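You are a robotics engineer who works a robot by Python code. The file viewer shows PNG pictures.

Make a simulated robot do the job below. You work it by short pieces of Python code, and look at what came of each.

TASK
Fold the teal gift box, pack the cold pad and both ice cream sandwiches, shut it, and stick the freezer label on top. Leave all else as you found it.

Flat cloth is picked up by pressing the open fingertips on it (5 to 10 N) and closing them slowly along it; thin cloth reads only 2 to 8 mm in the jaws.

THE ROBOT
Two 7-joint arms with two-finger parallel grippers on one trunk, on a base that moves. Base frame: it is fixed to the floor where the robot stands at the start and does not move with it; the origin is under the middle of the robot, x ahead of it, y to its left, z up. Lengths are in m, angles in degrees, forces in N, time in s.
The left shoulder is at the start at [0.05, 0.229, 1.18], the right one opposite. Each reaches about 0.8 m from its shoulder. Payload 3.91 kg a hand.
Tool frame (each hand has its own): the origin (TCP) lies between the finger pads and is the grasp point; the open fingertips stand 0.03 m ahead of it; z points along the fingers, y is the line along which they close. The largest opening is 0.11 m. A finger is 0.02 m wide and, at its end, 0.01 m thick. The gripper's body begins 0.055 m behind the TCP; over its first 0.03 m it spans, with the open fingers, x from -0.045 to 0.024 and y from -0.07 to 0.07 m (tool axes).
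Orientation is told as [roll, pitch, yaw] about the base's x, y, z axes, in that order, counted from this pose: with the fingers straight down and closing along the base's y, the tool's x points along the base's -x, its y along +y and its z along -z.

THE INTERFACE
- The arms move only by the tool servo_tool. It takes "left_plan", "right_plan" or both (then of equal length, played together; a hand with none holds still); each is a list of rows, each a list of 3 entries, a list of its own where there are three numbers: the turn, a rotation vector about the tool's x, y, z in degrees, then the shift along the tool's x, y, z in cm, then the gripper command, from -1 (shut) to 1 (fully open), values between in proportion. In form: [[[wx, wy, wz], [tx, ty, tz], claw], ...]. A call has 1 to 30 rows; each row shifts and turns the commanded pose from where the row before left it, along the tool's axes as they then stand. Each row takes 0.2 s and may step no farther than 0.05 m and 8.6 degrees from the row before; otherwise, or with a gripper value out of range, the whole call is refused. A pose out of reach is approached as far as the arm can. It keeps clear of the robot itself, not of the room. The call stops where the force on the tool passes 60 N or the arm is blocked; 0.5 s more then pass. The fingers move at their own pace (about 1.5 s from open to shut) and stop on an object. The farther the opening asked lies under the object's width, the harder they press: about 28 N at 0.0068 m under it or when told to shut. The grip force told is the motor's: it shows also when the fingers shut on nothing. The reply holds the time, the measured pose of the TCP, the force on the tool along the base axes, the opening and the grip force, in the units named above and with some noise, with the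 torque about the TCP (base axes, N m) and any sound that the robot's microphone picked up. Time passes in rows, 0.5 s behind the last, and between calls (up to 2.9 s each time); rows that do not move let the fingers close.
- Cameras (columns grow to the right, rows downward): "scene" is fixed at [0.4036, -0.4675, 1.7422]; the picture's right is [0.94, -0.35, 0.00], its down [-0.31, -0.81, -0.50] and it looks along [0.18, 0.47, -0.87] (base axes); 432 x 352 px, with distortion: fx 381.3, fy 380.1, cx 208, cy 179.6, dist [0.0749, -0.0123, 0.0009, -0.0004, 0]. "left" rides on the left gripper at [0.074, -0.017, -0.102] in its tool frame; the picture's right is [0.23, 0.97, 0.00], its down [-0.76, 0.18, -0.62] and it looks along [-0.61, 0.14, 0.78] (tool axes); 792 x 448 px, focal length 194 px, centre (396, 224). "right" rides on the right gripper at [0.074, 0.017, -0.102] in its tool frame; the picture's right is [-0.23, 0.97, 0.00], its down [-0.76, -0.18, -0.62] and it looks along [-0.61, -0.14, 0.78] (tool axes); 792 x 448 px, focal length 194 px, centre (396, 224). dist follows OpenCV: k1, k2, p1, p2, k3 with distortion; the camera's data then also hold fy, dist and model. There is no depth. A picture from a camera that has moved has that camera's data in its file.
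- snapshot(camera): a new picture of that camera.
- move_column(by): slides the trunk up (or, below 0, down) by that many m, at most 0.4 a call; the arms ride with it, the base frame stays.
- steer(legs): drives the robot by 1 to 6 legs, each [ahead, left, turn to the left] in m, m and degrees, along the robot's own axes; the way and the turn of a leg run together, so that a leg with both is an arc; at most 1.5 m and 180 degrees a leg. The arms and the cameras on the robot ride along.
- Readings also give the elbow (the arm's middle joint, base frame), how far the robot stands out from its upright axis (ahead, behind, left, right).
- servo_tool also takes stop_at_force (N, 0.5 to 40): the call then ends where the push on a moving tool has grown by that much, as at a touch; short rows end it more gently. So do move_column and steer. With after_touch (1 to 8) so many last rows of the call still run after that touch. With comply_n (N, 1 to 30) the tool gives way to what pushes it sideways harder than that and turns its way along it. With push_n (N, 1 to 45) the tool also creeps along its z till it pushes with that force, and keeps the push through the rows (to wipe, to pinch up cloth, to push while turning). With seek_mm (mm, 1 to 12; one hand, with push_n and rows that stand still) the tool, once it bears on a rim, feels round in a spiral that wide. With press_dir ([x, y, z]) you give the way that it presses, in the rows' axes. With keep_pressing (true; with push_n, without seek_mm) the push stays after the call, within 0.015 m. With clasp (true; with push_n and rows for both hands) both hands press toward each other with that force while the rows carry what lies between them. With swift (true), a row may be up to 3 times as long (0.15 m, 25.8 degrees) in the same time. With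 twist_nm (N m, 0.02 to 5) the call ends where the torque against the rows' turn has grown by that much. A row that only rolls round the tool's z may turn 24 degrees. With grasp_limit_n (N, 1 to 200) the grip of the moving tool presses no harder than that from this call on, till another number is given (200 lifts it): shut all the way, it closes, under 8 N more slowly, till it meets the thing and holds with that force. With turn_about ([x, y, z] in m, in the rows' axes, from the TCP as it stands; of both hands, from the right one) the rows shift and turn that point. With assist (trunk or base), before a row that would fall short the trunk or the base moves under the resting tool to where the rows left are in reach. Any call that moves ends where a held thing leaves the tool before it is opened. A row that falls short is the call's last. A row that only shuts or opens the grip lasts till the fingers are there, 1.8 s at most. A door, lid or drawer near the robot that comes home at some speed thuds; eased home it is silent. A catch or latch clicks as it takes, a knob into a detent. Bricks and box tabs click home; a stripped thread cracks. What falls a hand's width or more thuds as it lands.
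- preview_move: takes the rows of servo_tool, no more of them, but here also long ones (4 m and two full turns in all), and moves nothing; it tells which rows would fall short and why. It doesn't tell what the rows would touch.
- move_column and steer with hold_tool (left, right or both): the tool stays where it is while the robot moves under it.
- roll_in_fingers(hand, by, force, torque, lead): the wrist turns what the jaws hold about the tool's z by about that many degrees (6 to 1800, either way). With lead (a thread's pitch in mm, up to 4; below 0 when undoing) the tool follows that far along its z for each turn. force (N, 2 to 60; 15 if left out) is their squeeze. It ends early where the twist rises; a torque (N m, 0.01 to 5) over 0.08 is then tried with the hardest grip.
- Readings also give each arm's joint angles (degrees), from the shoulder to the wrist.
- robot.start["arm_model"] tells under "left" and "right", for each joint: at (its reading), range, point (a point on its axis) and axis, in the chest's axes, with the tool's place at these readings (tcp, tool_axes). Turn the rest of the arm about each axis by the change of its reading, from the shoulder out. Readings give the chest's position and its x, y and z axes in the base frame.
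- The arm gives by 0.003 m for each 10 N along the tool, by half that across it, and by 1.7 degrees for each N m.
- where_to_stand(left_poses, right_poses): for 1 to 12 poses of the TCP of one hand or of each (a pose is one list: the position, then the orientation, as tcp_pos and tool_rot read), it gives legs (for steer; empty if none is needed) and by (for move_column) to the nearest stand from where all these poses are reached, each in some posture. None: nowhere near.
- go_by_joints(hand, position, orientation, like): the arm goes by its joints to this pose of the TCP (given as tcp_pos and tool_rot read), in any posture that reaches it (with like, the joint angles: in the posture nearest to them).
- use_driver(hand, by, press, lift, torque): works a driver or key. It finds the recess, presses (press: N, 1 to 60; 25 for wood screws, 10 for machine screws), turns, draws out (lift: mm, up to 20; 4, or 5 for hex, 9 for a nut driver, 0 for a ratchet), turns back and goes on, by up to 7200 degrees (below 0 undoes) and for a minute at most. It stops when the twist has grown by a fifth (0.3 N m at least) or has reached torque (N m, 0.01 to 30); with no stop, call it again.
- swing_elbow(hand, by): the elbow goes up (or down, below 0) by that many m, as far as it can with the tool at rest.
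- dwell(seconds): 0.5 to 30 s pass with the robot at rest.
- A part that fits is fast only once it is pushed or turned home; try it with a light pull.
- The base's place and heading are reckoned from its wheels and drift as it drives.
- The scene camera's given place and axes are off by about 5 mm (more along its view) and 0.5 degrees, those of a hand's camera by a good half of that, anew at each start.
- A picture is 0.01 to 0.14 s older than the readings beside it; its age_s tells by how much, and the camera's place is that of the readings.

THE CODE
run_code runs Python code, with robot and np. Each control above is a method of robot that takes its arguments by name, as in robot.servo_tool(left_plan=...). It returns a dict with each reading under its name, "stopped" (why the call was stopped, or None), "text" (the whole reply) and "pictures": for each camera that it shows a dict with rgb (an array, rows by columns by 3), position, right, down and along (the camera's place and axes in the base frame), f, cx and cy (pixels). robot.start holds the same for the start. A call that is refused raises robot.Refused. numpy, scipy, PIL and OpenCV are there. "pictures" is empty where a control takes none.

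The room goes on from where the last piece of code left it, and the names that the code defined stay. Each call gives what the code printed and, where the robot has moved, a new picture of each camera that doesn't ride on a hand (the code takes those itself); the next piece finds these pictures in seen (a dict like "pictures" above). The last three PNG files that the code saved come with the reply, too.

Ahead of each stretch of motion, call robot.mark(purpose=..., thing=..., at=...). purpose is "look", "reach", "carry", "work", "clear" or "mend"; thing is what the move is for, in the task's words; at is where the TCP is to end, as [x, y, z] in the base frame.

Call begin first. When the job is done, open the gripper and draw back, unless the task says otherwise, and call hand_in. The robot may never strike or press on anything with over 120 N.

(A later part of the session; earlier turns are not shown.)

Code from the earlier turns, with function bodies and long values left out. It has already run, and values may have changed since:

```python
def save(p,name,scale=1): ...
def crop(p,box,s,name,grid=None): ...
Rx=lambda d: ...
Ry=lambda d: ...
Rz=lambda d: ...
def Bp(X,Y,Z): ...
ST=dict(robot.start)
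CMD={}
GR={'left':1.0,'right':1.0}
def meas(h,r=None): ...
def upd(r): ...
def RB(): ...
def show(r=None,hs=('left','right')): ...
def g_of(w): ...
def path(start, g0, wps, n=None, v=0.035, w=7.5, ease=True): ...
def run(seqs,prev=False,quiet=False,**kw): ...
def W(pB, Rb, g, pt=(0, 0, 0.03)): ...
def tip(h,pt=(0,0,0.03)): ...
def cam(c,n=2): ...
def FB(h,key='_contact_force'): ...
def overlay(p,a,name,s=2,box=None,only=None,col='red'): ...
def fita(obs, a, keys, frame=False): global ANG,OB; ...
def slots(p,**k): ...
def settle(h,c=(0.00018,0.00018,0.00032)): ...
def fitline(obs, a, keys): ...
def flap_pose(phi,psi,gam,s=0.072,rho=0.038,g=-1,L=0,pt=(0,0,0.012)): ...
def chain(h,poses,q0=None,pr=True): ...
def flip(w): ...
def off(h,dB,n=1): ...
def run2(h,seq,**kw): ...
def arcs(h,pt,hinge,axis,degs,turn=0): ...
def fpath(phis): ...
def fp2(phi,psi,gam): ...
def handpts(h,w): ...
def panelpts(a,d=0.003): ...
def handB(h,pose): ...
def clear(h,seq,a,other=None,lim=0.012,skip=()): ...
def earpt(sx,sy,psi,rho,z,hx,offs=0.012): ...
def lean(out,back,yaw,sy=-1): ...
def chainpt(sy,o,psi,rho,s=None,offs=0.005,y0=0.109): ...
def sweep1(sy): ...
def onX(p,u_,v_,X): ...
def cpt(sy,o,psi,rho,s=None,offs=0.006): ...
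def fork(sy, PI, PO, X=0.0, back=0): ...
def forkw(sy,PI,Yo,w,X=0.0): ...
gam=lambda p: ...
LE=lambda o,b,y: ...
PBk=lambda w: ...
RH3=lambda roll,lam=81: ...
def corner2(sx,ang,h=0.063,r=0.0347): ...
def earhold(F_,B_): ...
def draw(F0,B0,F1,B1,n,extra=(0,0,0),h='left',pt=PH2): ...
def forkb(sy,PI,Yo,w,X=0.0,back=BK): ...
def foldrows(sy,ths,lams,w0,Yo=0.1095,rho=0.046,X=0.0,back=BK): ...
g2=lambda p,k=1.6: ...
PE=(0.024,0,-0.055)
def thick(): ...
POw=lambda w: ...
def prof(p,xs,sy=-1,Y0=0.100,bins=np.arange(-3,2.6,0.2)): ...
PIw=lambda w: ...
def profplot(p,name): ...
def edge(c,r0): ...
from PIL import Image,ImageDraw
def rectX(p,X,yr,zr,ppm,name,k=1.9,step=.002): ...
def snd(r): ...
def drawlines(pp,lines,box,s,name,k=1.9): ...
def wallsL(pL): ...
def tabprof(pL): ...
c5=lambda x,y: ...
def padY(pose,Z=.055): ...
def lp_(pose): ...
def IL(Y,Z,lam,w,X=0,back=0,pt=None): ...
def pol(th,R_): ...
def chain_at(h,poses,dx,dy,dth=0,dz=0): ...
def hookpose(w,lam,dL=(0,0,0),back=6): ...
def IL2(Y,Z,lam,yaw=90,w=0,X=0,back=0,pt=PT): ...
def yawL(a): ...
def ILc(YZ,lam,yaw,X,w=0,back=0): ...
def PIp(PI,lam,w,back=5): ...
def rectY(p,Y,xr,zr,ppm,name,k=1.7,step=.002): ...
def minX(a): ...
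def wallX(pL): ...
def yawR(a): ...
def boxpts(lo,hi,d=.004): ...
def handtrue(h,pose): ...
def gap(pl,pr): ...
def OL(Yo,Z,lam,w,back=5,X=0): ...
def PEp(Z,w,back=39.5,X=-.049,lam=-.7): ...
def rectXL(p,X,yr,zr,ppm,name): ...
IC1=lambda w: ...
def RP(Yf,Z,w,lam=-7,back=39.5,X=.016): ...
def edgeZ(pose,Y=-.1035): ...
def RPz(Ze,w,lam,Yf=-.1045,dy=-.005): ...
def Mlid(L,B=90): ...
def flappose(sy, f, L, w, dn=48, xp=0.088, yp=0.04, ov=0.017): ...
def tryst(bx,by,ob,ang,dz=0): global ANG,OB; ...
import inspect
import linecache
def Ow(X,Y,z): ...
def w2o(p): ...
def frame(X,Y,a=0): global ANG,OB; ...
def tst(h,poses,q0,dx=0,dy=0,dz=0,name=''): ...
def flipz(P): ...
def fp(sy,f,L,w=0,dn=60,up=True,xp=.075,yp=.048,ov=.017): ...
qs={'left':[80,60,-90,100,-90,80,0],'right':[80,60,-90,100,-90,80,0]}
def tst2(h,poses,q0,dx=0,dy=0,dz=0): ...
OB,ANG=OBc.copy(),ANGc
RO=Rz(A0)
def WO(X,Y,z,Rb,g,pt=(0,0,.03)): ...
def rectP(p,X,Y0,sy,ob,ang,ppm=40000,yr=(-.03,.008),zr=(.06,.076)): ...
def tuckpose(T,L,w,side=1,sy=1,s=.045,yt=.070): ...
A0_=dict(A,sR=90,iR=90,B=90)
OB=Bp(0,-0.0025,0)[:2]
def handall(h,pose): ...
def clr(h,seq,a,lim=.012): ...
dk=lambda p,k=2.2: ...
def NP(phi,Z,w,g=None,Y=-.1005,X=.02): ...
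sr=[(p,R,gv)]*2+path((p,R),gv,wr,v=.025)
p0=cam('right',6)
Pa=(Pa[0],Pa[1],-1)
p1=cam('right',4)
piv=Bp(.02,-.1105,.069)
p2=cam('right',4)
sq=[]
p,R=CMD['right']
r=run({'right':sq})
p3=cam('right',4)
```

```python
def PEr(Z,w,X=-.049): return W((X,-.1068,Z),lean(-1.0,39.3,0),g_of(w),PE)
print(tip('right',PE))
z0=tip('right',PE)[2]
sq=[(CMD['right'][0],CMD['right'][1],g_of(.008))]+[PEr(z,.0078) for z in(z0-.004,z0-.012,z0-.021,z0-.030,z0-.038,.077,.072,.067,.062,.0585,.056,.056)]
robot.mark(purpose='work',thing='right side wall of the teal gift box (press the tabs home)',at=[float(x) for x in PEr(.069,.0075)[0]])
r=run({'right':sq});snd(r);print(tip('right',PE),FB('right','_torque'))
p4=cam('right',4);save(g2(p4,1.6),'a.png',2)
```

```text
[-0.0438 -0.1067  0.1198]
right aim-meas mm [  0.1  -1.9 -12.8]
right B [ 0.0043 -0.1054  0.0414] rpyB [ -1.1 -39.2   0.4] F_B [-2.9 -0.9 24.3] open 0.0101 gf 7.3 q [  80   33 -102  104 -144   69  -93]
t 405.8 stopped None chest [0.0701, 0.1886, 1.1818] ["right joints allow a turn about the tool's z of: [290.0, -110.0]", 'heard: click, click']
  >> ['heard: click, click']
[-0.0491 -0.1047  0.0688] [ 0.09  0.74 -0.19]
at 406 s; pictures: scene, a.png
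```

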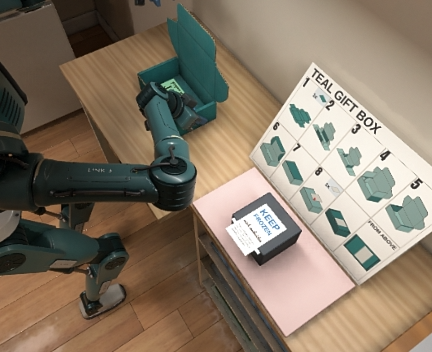

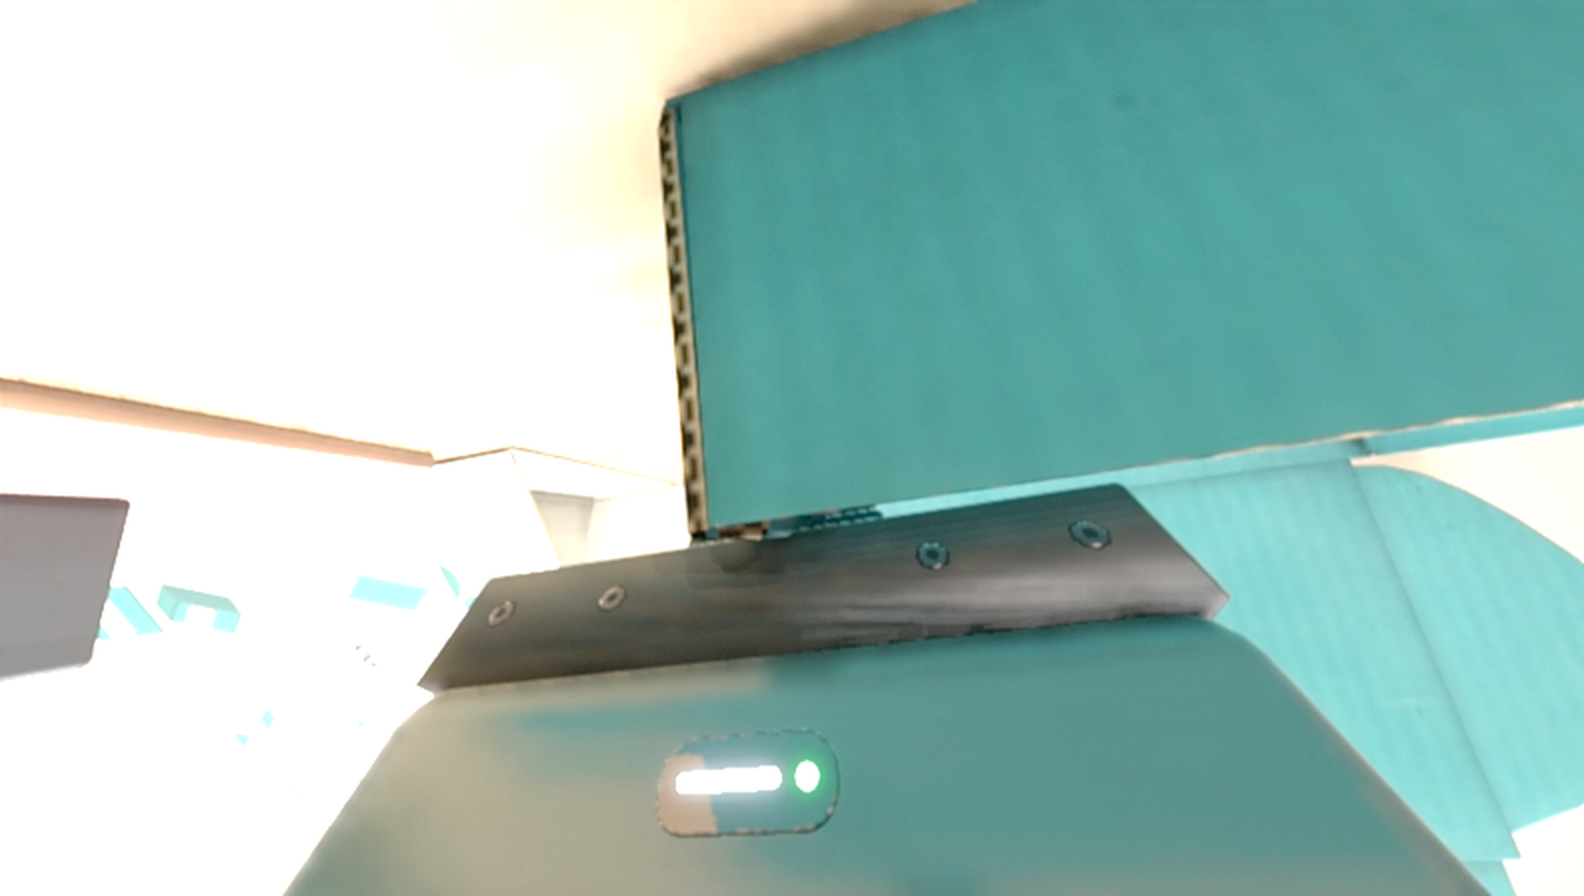

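```python
def fq(sy,f,L,w=0,back=0.,dn=57):
    p,R,g=flappose(sy,f,L,w,dn,.073,.050,.017);return (p-R@[0,0,back],R,g if w>0 else -1)
ks=((0,0),(45,0),(92,0),(92,15),(92,30),(92,36),(92,42))
for dz in(0,-.08,-.12,-.15,-.18,-.21):
    print(dz,*tst2('left',[fq(1,f,L) for f,L in ks],qs['left'],dz=dz),tst2('left',[tuckpose(T,0,0,-1) for T in(0,70,145)],ST['left_joint angles'],dz=dz)[0])
up_=W((0.0,-0.11,0.10),lean(0,33,-5),g_of(.03))
sq=[up_,W((0.03,-0.19,0.15),lean(25,10,-55),g_of(.03)),fq(-1,0,0,.03,.045)]+[fq(-1,f,L) for f,L in((0,0),(25,0),(45,0),(70,0),(92,0),(92,10),(92,20),(92,30),(92,36),(92,42))]
run({'right':sq},prev=True);
```

```text
0 ['37(j6)', '46(j4)', '39(j6)', '21(j5)', '1(j5) E0.005', '1(j5) E0.016', '1(j3) E0.014'] [ 107    5 -146  118 -163   89  151] [-0.1   0.24  1.26] ['45(j6)', '49(j6)', '42(j6)']
-0.08 ['31(j6)', '47(j4)', '36(j6)', '28(j4)', '10(j5)', '2(j5)', '1(j5) E0.010'] [ 111   19 -132  125 -163   89  132] [-0.12  0.31  1.19] ['46(j6)', '50(j6)', '45(j6)']
-0.12 ['28(j6)', '46(j6)', '35(j6)', '29(j4)', '17(j5)', '8(j5)', '1(j5)'] [ 108   26 -121  128 -163   90  120] [-0.13  0.35  1.14] ['46(j6)', '51(j6)', '46(j6)']
-0.15 ['25(j6)', '44(j6)', '33(j6)', '30(j4)', '19(j4)', '13(j5)', '4(j5)'] [ 110   29 -117  129 -159   89  116] [-0.14  0.36  1.12] ['46(j6)', '51(j6)', '46(j6)']
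-0.18 ['22(j6)', '41(j6)', '32(j6)', '32(j4)', '20(j4)', '17(j4)', '9(j5)'] [ 113   30 -113  129 -155   88  112] [-0.15  0.37  1.11] ['45(j6)', '51(j6)', '46(j6)']
-0.21 ['19(j6)', '39(j6)', '30(j6)', '34(j6)', '21(j4)', '18(j4)', '13(j5)'] [ 116   31 -110  129 -150   87  109] [-0.16  0.37  1.09] ['44(j6)', '50(j6)', '46(j6)']
right hand would fall short: row 13 (row 13: joint 3, 5 at its end (1 is at the shoulder); short by 0.005 m and 3.0 degrees; another posture of the arm reaches the last pose; with assist the robot looks for a place from which the rows are in reach)
at 406 s; pictures: scene
```

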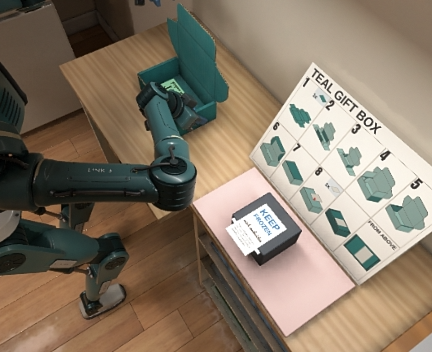

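```python
def labR(yaw,pitch,cam=1):
    # fingers level and turned by yaw to the left, jaws upright; then the label's far end dips by pitch
    z=Rz(yaw)@[1,0,0];x=cam*(Rz(yaw)@[0,1,0]);return Ry(pitch)@np.c_[x,np.cross(z,x),z]
def LO(X,Y,z,Rl,w): R=RO@Rl;return (Ow(X,Y,z)-R@[0,0,.03],R,g_of(w) if w>0 else -1)
for dz in(0,-.14):
  for yaw in(30,50):
    for cm,q7 in((1,0),(-1,150),(-1,-150)):
        print(dz,yaw,cm,*tst2('right',[LO(-.036,-.488,.946,labR(yaw,0,cm),0),LO(-.09,-.45,.99,labR(yaw,0,cm),0),LO(-.02,-.25,1.0,labR(yaw,10,cm),0),LO(.04,-.008,.96,labR(yaw,20,cm),0),LO(.04,-.008,.945,labR(yaw,8,cm),0)],[60,70,-75,90,-90,60,q7],dz=dz))
pm,Rm_=meas('right');g1=g_of(.028)
w1=[(pm+np.array([0,0,.004]),Rm_,g1),W((0.003,-0.107,0.09),lean(0,36,0),g1),W((0.01,-0.16,0.135),lean(14,20,-30),g1),W((0.04,-0.185,0.175),lean(28,5,-72),g_of(.03)),fq(-1,2,0,.032,.062)]
sq=[(CMD['right'][0],CMD['right'][1],g_of(.016))]+path(CMD['right'],g_of(.016),w1,v=.025)
clr('right',sq[3:],dict(A0_,fR=2));run({'right':sq},prev=True);
```

```text
0 30 1 ['34(j5)', '38(j4)', '10(j4)', '21(j4)', '21(j7)'] [  77   32 -121  118  -34  -65 -150] [-0.14 -0.38  1.11]
0 30 -1 ['36(j5)', '38(j4)', '10(j4)', '21(j4)', '26(j4)'] [ 26  34 -62 118 -30 -40 -18] [-0.28 -0.39  0.94]
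0 30 -1 ['1(j3) E0.291', '1(j5) E0.277', '1(j3) E0.247', '1(j5) E0.186', '1(j2) E0.156'] [ 117  -22 -146  123 -163   88  -85] [-0.14 -0.1   1.3 ]
0 50 1 ['13(j5)', '21(j5)', '18(j5)', '28(j4)', '32(j4)'] [  12   27  -35  111 -124   21 -110] [-0.33 -0.36  0.91]
0 50 -1 ['34(j6)', '39(j6)', '25(j4)', '28(j4)', '32(j4)'] [ 25  39 -53 111  19 -10 -60] [-0.29 -0.41  0.96]
0 50 -1 ['1(j7) E0.270', '1(j3) E0.235', '1(j7) E0.275', '1(j2) E0.544', '1(j2) E0.626'] [ 151  -22 -146  136  -66  -89 -171] [-0.25 -0.11  1.42]
-0.14 30 1 ['31(j2)', '16(j2)', '1(j4)', '1(j2) E0.021', '1(j1) E0.051'] [ -65  146   51  132  -10  -66 -143] [-0.16 -0.39  1.14]
-0.14 30 -1 ['29(j3)', '21(j2)', '1(j4)', '12(j4)', '12(j4)'] [ 54  38 -69 131  -5 -59 -19] [-0.19 -0.41  0.9 ]
-0.14 30 -1 ['1(j5) E0.195', '1(j5) E0.173', '1(j5) E0.102', '1(j5) E0.024', '1(j5) E0.159'] [ 110   31 -126  135 -163   69 -147] [-0.14 -0.38  1.13]
-0.14 50 1 ['1(j7)', '10(j7)', '16(j4)', '18(j4)', '19(j4)'] [ 102   46 -120  125  -34  -32 -138] [-0.18 -0.44  1.08]
-0.14 50 -1 ['43(j6)', '33(j2)', '16(j4)', '18(j4)', '19(j4)'] [ 72  51 -87 125  -6 -24  -1] [-0.2  -0.46  0.98]
-0.14 50 -1 ['1(j5) E0.163', '1(j5) E0.154', '1(j5) E0.107', '1(j5) E0.049', '1(j5) E0.176'] [  71   51  -84  126 -163   27 -171] [-0.2  -0.46  0.97]
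0 [ 0.014 -0.105  0.058] ['f+1-sR 10', 'f+1-iR 10', 'f-1-oR 11', 'f-1-sR 11']
1 [ 0.005 -0.106  0.081] ['f+1-sR 11', 'f+1-iR 11']
2 [ 0.002 -0.108  0.095] []
3 [ 0.002 -0.116  0.105] []
4 [ 0.002 -0.126  0.113] []
5 [ 0.004 -0.138  0.12 ] []
6 [ 0.006 -0.149  0.126] []
7 [ 0.009 -0.158  0.133] []
8 [ 0.012 -0.163  0.139] []
9 [ 0.015 -0.169  0.146] []
10 [ 0.019 -0.174  0.153] []
11 [ 0.023 -0.178  0.16 ] []
12 [ 0.028 -0.181  0.166] []
13 [ 0.033 -0.184  0.171] []
14 [ 0.039 -0.185  0.175] []
15 [ 0.046 -0.184  0.177] []
16 [ 0.054 -0.179  0.178] []
17 [ 0.06  -0.174  0.179] []
18 [ 0.064 -0.171  0.179] []
every row is in reach
at 406 s; pictures: scene
```

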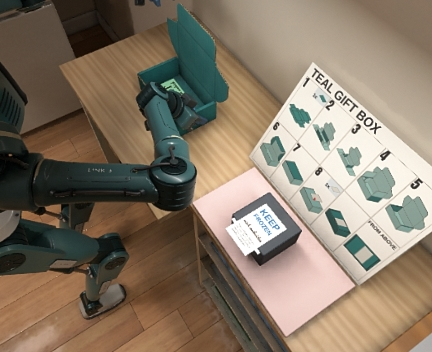

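```python
robot.mark(purpose='reach',thing='right side flap of the lid',at=[float(x) for x in sq[-1][0]])
r=run({'right':sq});snd(r)
pr=cam('right',4);overlay(g2(pr,1.4),dict(A0_,fR=0),'a.png',s=2,only=('L','T','fR','oR','B'))
robot.mark(purpose='reach',thing='lid flaps of the teal gift box (lower the trunk for the lid swing)',at=[float(x) for x in sq[-1][0]])
r=upd(robot.move_column(by=-0.13,hold_tool='both'));show(r)
for h in('left','right'): print(h,((CMD[h][0]-meas(h)[0])*1000).round(1));CMD[h]=meas(h)
pr=cam('right',4);pl=cam('left',4)
overlay(g2(pr,1.4),dict(A0_,fR=0),'a.png',s=2,only=('L','T','fR','oR','B'));overlay(g2(pl,1.2),A0_,'l.png',s=4,box=(300,0,560,280),only=('L','T','fL'))
```

```text
right aim-meas mm [ 1.4 -0.8 -2.3]
right B [ 0.0617 -0.1865  0.2069] rpyB [ -0.   32.7 -92. ] F_B [0.1 0.1 0.2] open 0.0325 gf 0.0 q [ 87  37 -75  63 -69  85 -62]
t 412.0 stopped None chest [0.072, 0.1885, 1.1804] ["right joints allow a turn about the tool's z of: [240.0, -110.0]"]
left B [0.0627 0.1539 0.245 ] rpyB [  45.8  -89.7 -135.8] F_B [-0.3 -0.8 -1.5] open 0.036 gf 0.1 q [ 77  34 -49  57 -34  78 112]
right B [ 0.0625 -0.1872  0.2068] rpyB [  0.2  32.7 -91.9] F_B [-0.   0.4 -0.6] open 0.0325 gf 0.0 q [101  31 -74  52 -66  98 -59]
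t 414.4 stopped None chest [0.07, 0.1874, 1.0527] []
left [ 3.3  1.8 -1.8]
right [ 0.7  0.  -2.2]
at 414 s; pictures: scene, a.png, l.png
```

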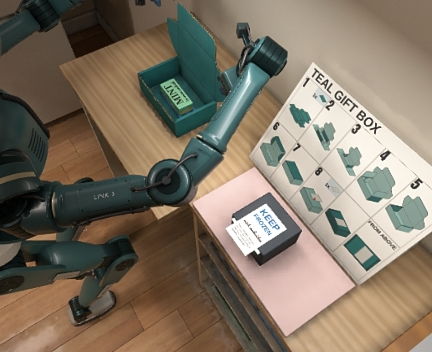

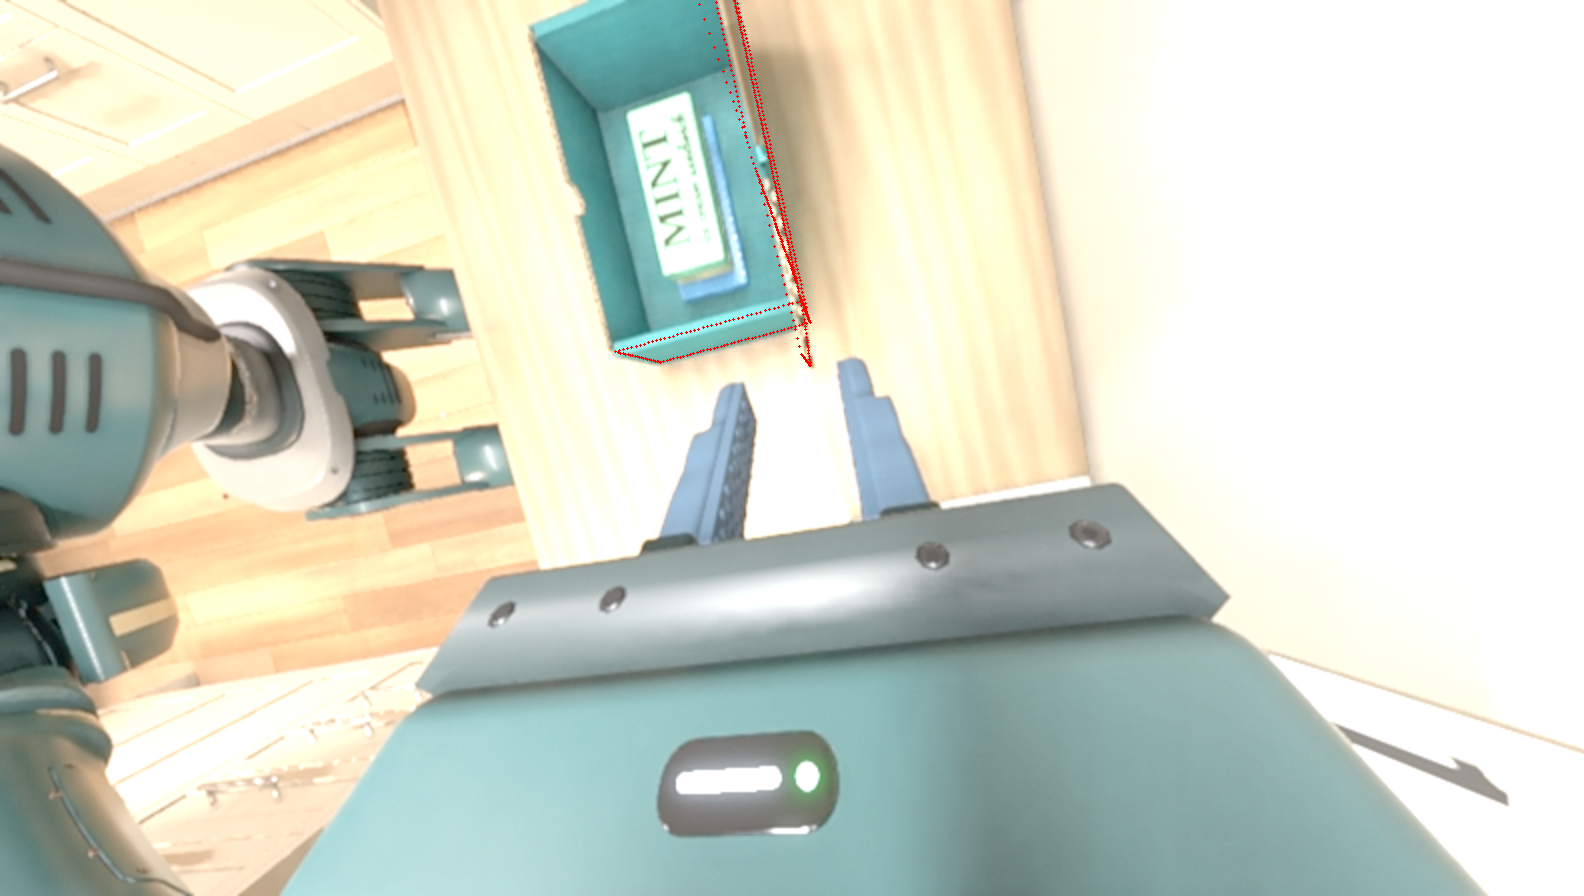

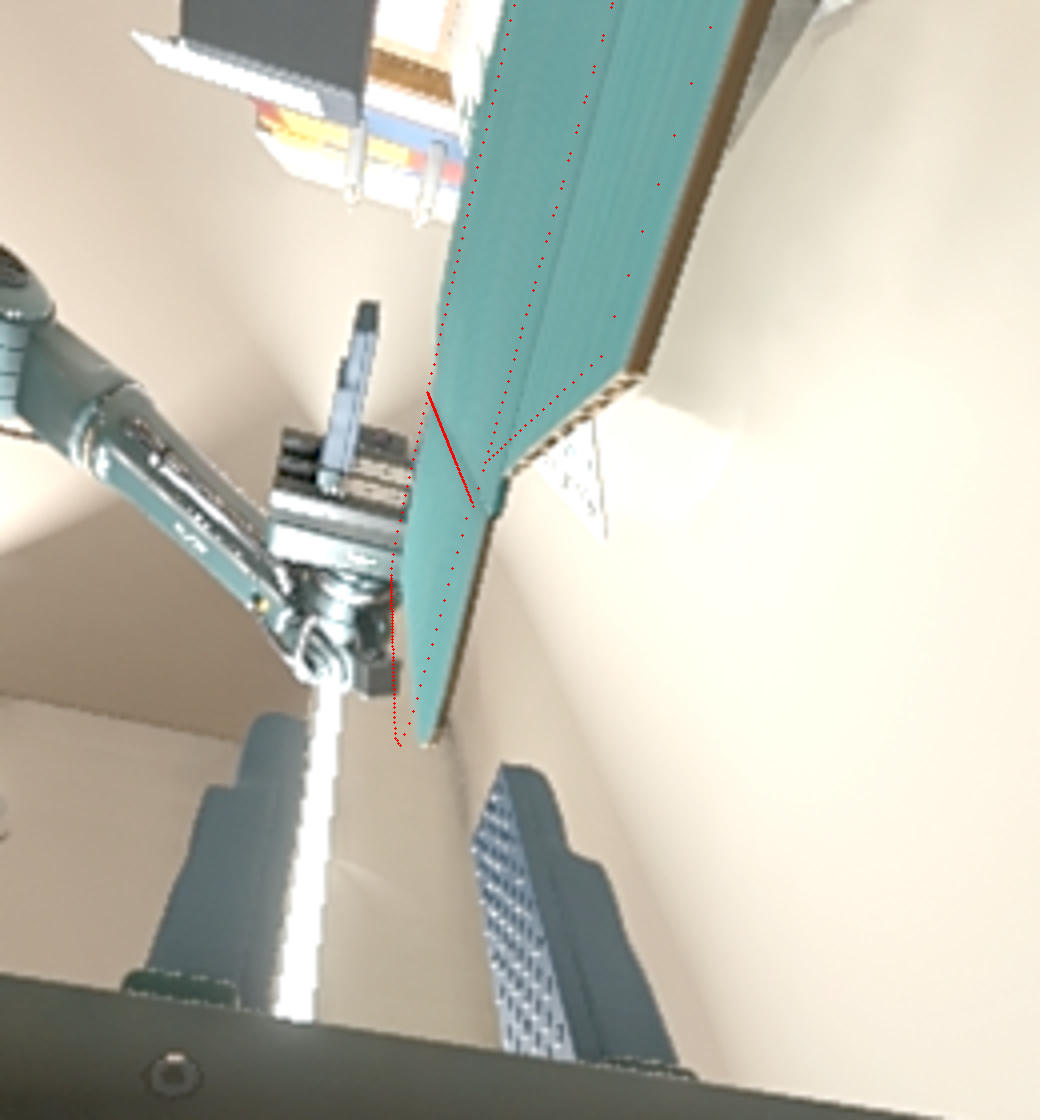

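```python
obs=[(pr,'F',2,533/2,33/2),(pr,'F',1,612/2,346/2),(pr,'oR',0,660/2,362/2),
     (pl,'fL',5,300+637/4,377/4),(pl,'fL',6,300+505/4,472/4),(pl,'T',7,300+488/4,515/4),(pl,'T',4,300+425/4,745/4)]
A1=fita(obs,dict(A0_,fR=0),['L'],frame=True);print(A1,OB,ANG,w2o(np.r_[OB,0]))
overlay(g2(pr,1.2),A1,'a.png',s=5,box=(250,0,450,220),only=('L','T','fR','oR','F','oL'));overlay(g2(pl,1.2),A1,'l.png',s=4,box=(300,0,560,280),only=('L','T','fL'))
ps=cam('scene',4);overlay(ps,A1,'b.png',s=7,box=(120,0,250,150),only=('F','B','L','T','fR','fL','oR'))
```

```text
res px [-0.5 -1.9  0.9  0.3 -0.5  0.1 -0.2 -2.8  1.1 -1.   1.8 -2.1 -0.8 -0.4] frame [-0.7306 -0.0395 -0.2812]
{'F': 90, 'B': 90, 'L': -2.2, 'fR': 0, 'eBR': 88, 'eFR': 88, 'oR': 90, 'sR': 90, 'iR': 90, 'eBL': 90, 'eFL': 90, 'oL': 90, 'sL': 90, 'iL': 90} [0.5866 0.2967] 12.018822278970948 [ 0.0743 -0.0074  0.    ]
at 414 s; pictures: a.png, l.png, b.png
```

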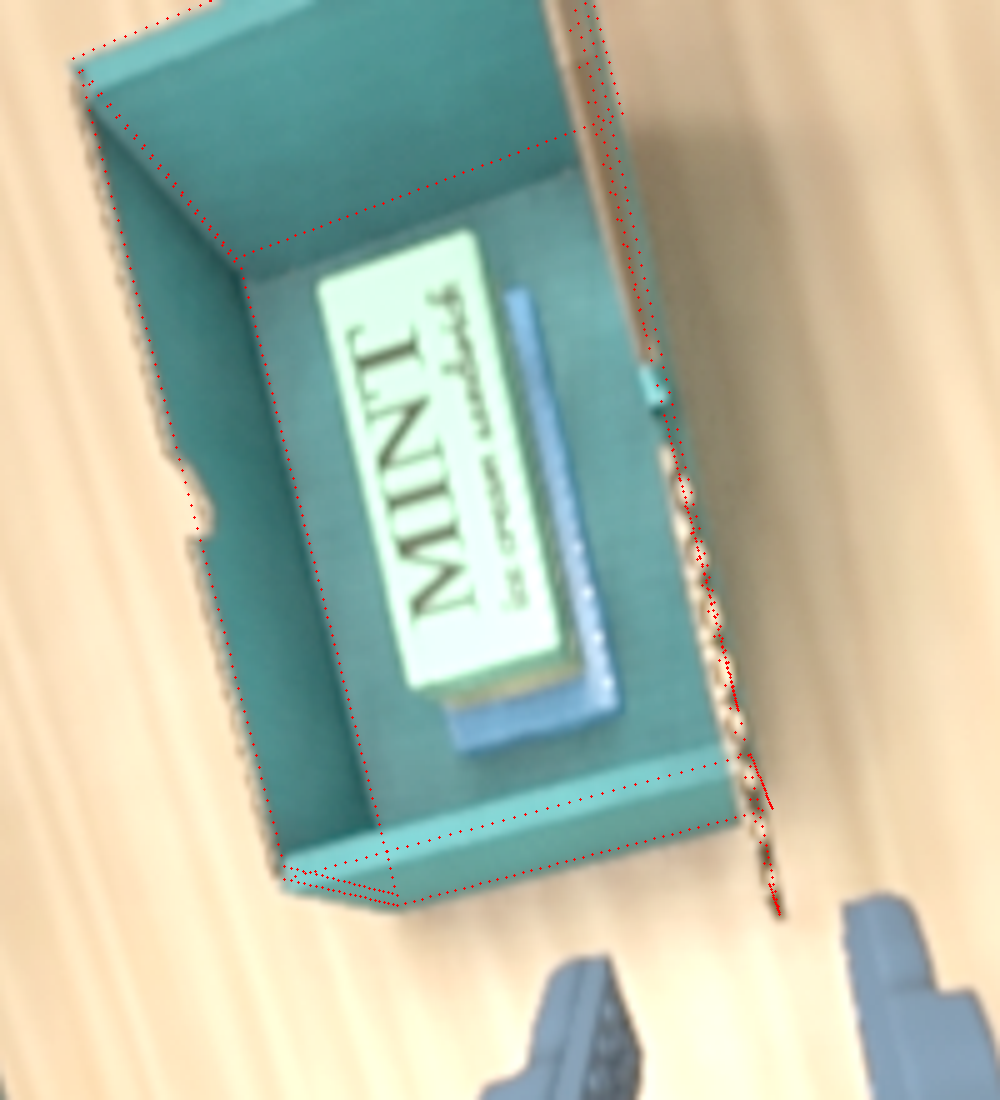

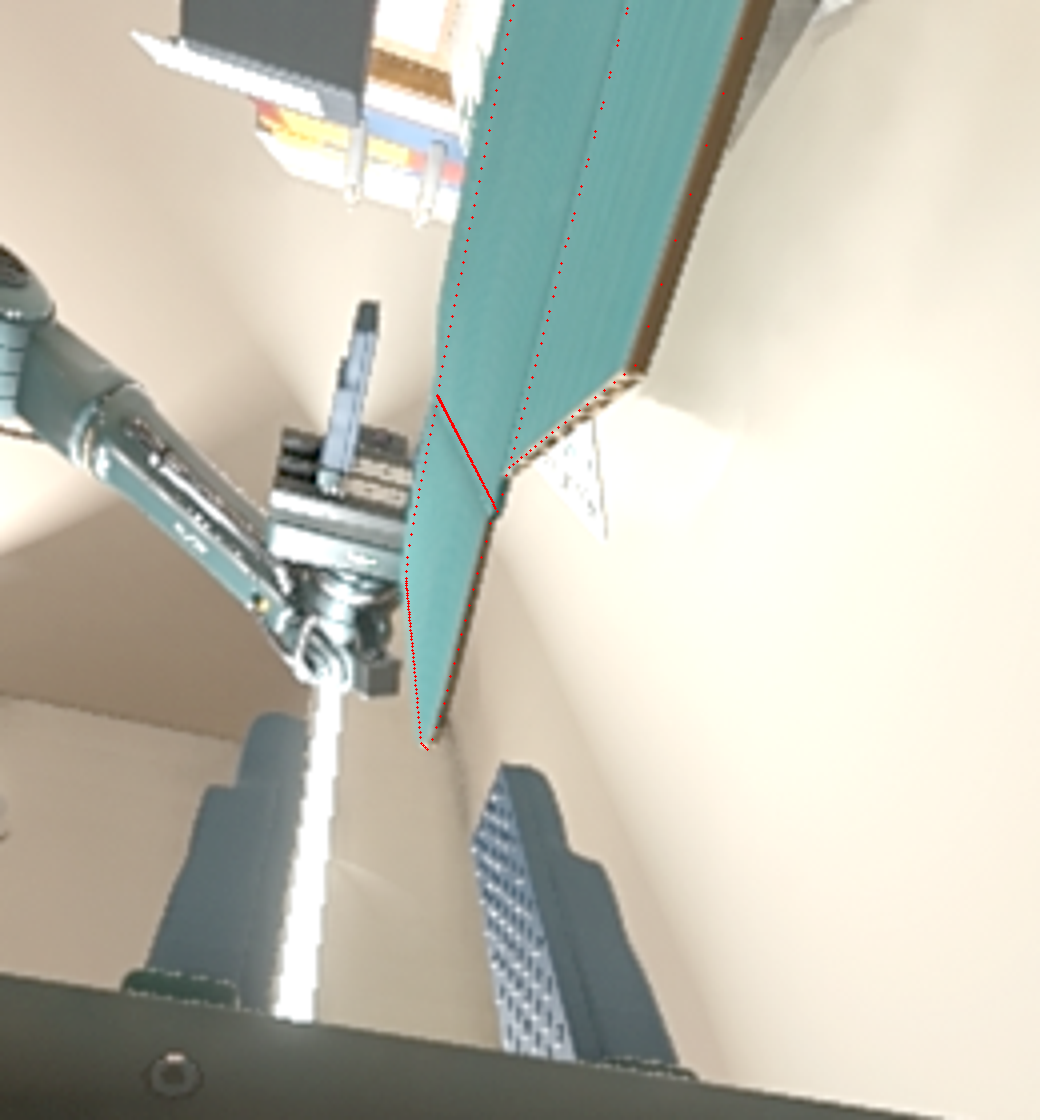

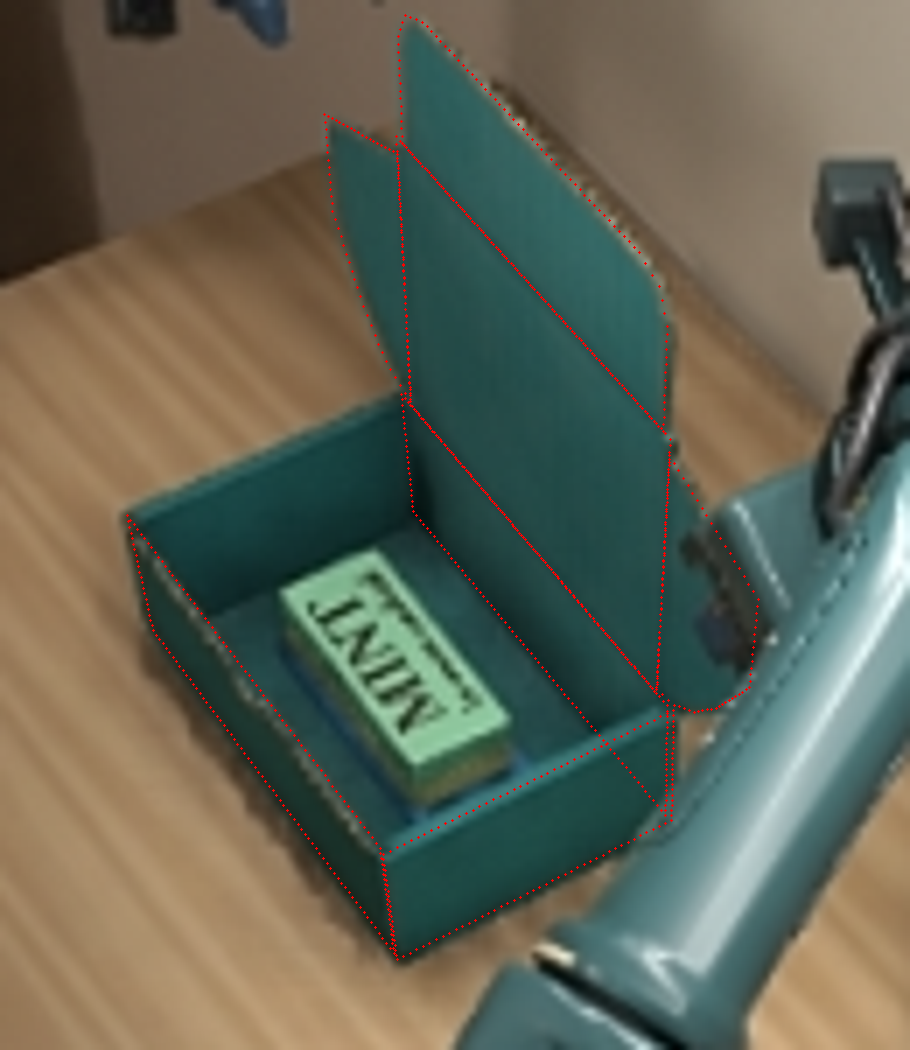

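```python
L0=-1.8
wr=[fq(-1,0,L0,.03,.03),fq(-1,0,L0,.016,0)];wl=[tuckpose(0,L0-.3,.03,-1,s=.045,yt=.10),tuckpose(0,L0-.3,.016,-1,s=.045,yt=.074)]
sr=path(CMD['right'],GR['right'],wr,n=7);sl=path(CMD['left'],GR['left'],wl,n=7)
sr.append(fq(-1,0,L0));sl.append((sl[-1][0],sl[-1][1],-1))
clr('right',sr[:7:2],A1,.007);clr('left',sl[:7:2],A1,.007)
Ts=[2,6]+list(np.arange(13,140,7.4))+[143,146,146]
sT=[tuckpose(T,L0,0,-1,s=.045,yt=.074) for T in Ts]
clr('left',[(a,b,g_of(.003)) for a,b,_ in sT[12::3]],[dict(A1,T=T,L=L0) for T in Ts[12::3]],.006)
print([gap(x,sr[-1]) for x in sT[::6]])
run({'left':sl+sT[::2],'right':sr+[sr[-1]]*len(sT[::2])},prev=True);
```

```text
0 [ 0.066 -0.169  0.178] []
1 [ 0.068 -0.158  0.16 ] []
2 [ 0.069 -0.145  0.139] []
3 [ 0.068 -0.137  0.127] []
0 [0.065 0.121 0.245] []
1 [0.072 0.105 0.243] []
2 [0.074 0.085 0.243] []
3 [0.073 0.074 0.243] []
0 [0.026 0.074 0.202] ['f+1-T 2', 'f-1-T 2']
1 [0.027 0.074 0.185] ['body-fL 4', 'f+1-T 2', 'f-1-T 2']
2 [0.036 0.074 0.169] ['body-fL 4', 'f+1-T 2', 'f-1-T 2']
3 [0.044 0.074 0.162] ['body-fL 4', 'f+1-T 2', 'f-1-L 4', 'f-1-T 2', 'f-1-fL 1']
[0.1959, 0.1988, 0.2084, 0.2054]
every row is in reach
at 414 s; pictures: scene
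```

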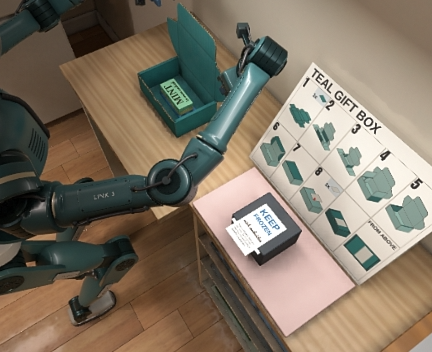

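```python
robot.mark(purpose='reach',thing='tuck flap and right side flap of the lid',at=[float(x) for x in sl[-1][0]])
r=run({'left':sl,'right':sr});snd(r);print(FB('left','_torque'),FB('right','_torque'))
pr=cam('right',3);pl=cam('left',3)
overlay(g2(pr,1.2),A1,'a.png',s=4,box=(280,40,520,280),only=('L','T','fR'));overlay(g2(pl,1.2),A1,'l.png',s=4,box=(300,20,560,280),only=('L','T','fL'))
```

```text
left aim-meas mm [-1.7  0.8  0.9]
right aim-meas mm [-1.  -0.5  1.7]
left B [0.0744 0.1032 0.2422] rpyB [-94.6 -88.1   4.4] F_B [0.7 0.5 1.1] open 0.0017 gf 27.7 q [ 78  28 -50  56 -36  73 113]
right B [ 0.0699 -0.1531  0.1509] rpyB [ -2.2  33.1 -91.2] F_B [ 1.2 -0.3  0.3] open 0.0025 gf 27.9 q [ 95  29 -74  53 -67  93 -59]
t 416.8 stopped None chest [0.0702, 0.1874, 1.0527] ["left joints allow a turn about the tool's z of: [290.0, -70.0]", "right joints allow a turn about the tool's z of: [240.0, -110.0]"]
[-0.02 -0.05 -0.13] [-0.01 -0.05 -0.01]
at 417 s; pictures: scene, a.png, l.png
```

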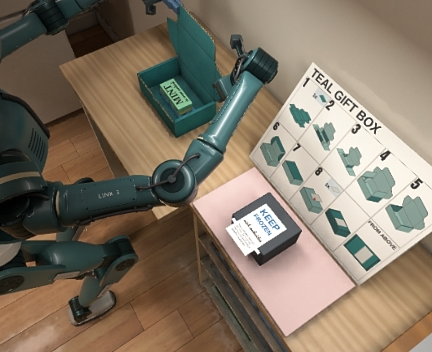

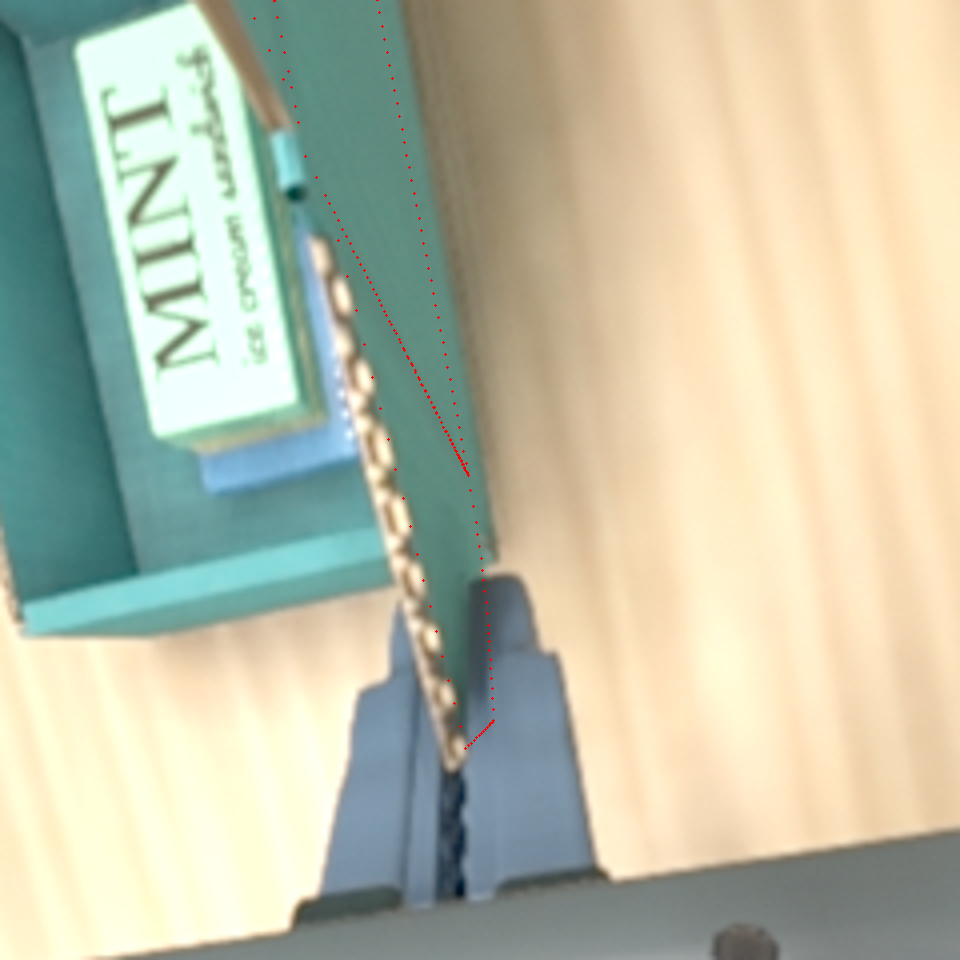

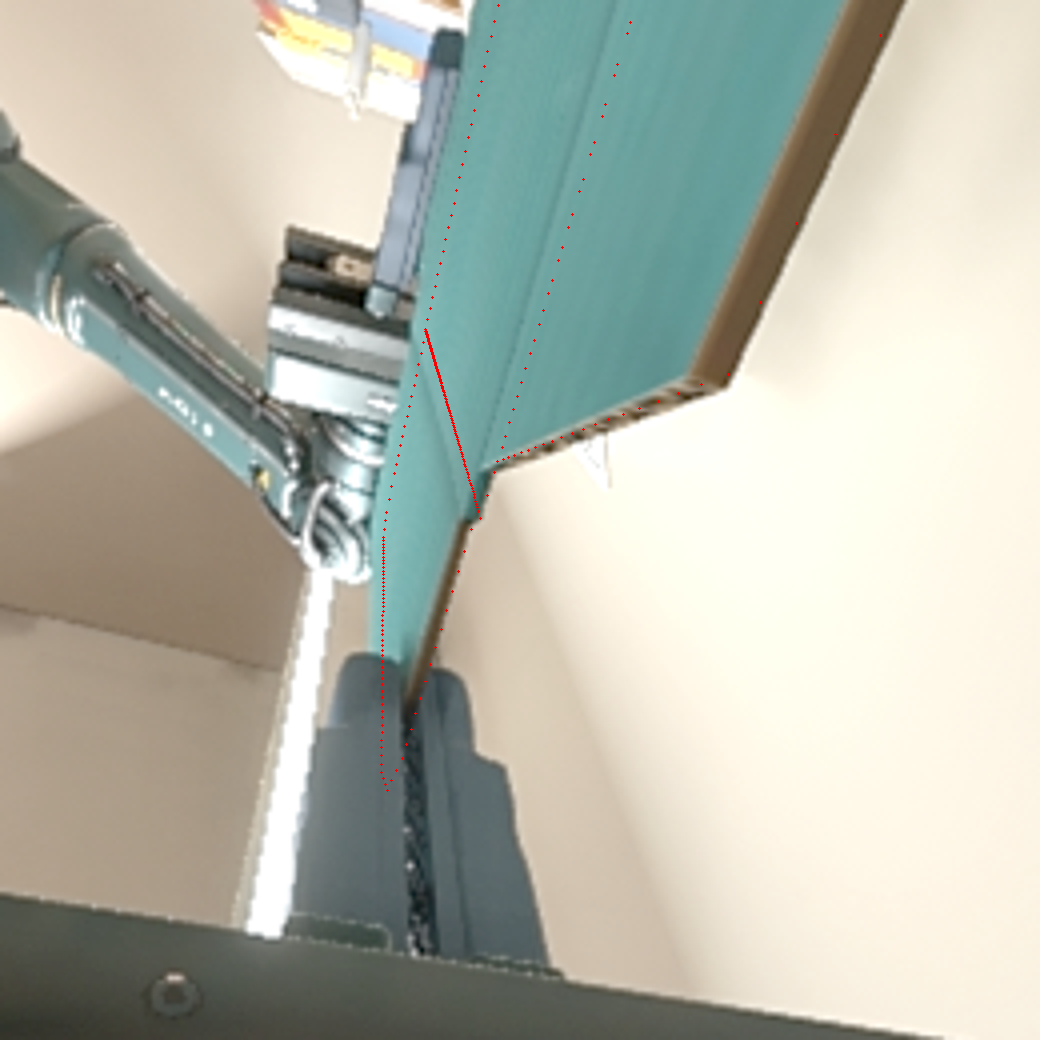

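```python
Ta=[2,6]+list(np.linspace(13,96,12))+[101,103]
sT=[tuckpose(T,L0,0,-1,s=.045,yt=.0745) for T in Ta];sT=[(a,b,-1) for a,b,_ in sT]
robot.mark(purpose='work',thing='tuck flap of the lid (fold its crease)',at=[float(x) for x in tuckpose(146,L0,0,-1,s=.045,yt=.0745)[0]])
r=run({'left':sT});snd(r);print(FB('left','_torque'),FB('right'),FB('right','_torque'))
pr=cam('right',3);pl=cam('left',3);ps=cam('scene',3);A2=dict(A1,T=103,L=L0)
overlay(g2(pr,1.2),A2,'a.png',s=2,only=('L','T','fR','F','oR'));overlay(g2(pl,1.2),A2,'l.png',s=2,only=('L','T','fL'));overlay(ps,A2,'b.png',s=7,box=(120,0,250,150),only=('F','B','L','T','fR','fL','oR'))
```

```text
left aim-meas mm [-1.6  1.1 -0.1]
left B [0.0278 0.1034 0.1895] rpyB [ 90.1  11.2 179.9] F_B [-1.2  0.1  2.9] open 0.0017 gf 28.3 q [ 60  30 -33  74 -50  72  17]
t 420.3 stopped None chest [0.0699, 0.1874, 1.0527] ["left joints allow a turn about the tool's z of: [190.0, -210.0]"]
[ 0.    0.02 -0.02] [ 0.35 -0.28 -0.5 ] [ 0.01 -0.14 -0.04]
at 420 s; pictures: scene, a.png, l.png, b.png
```

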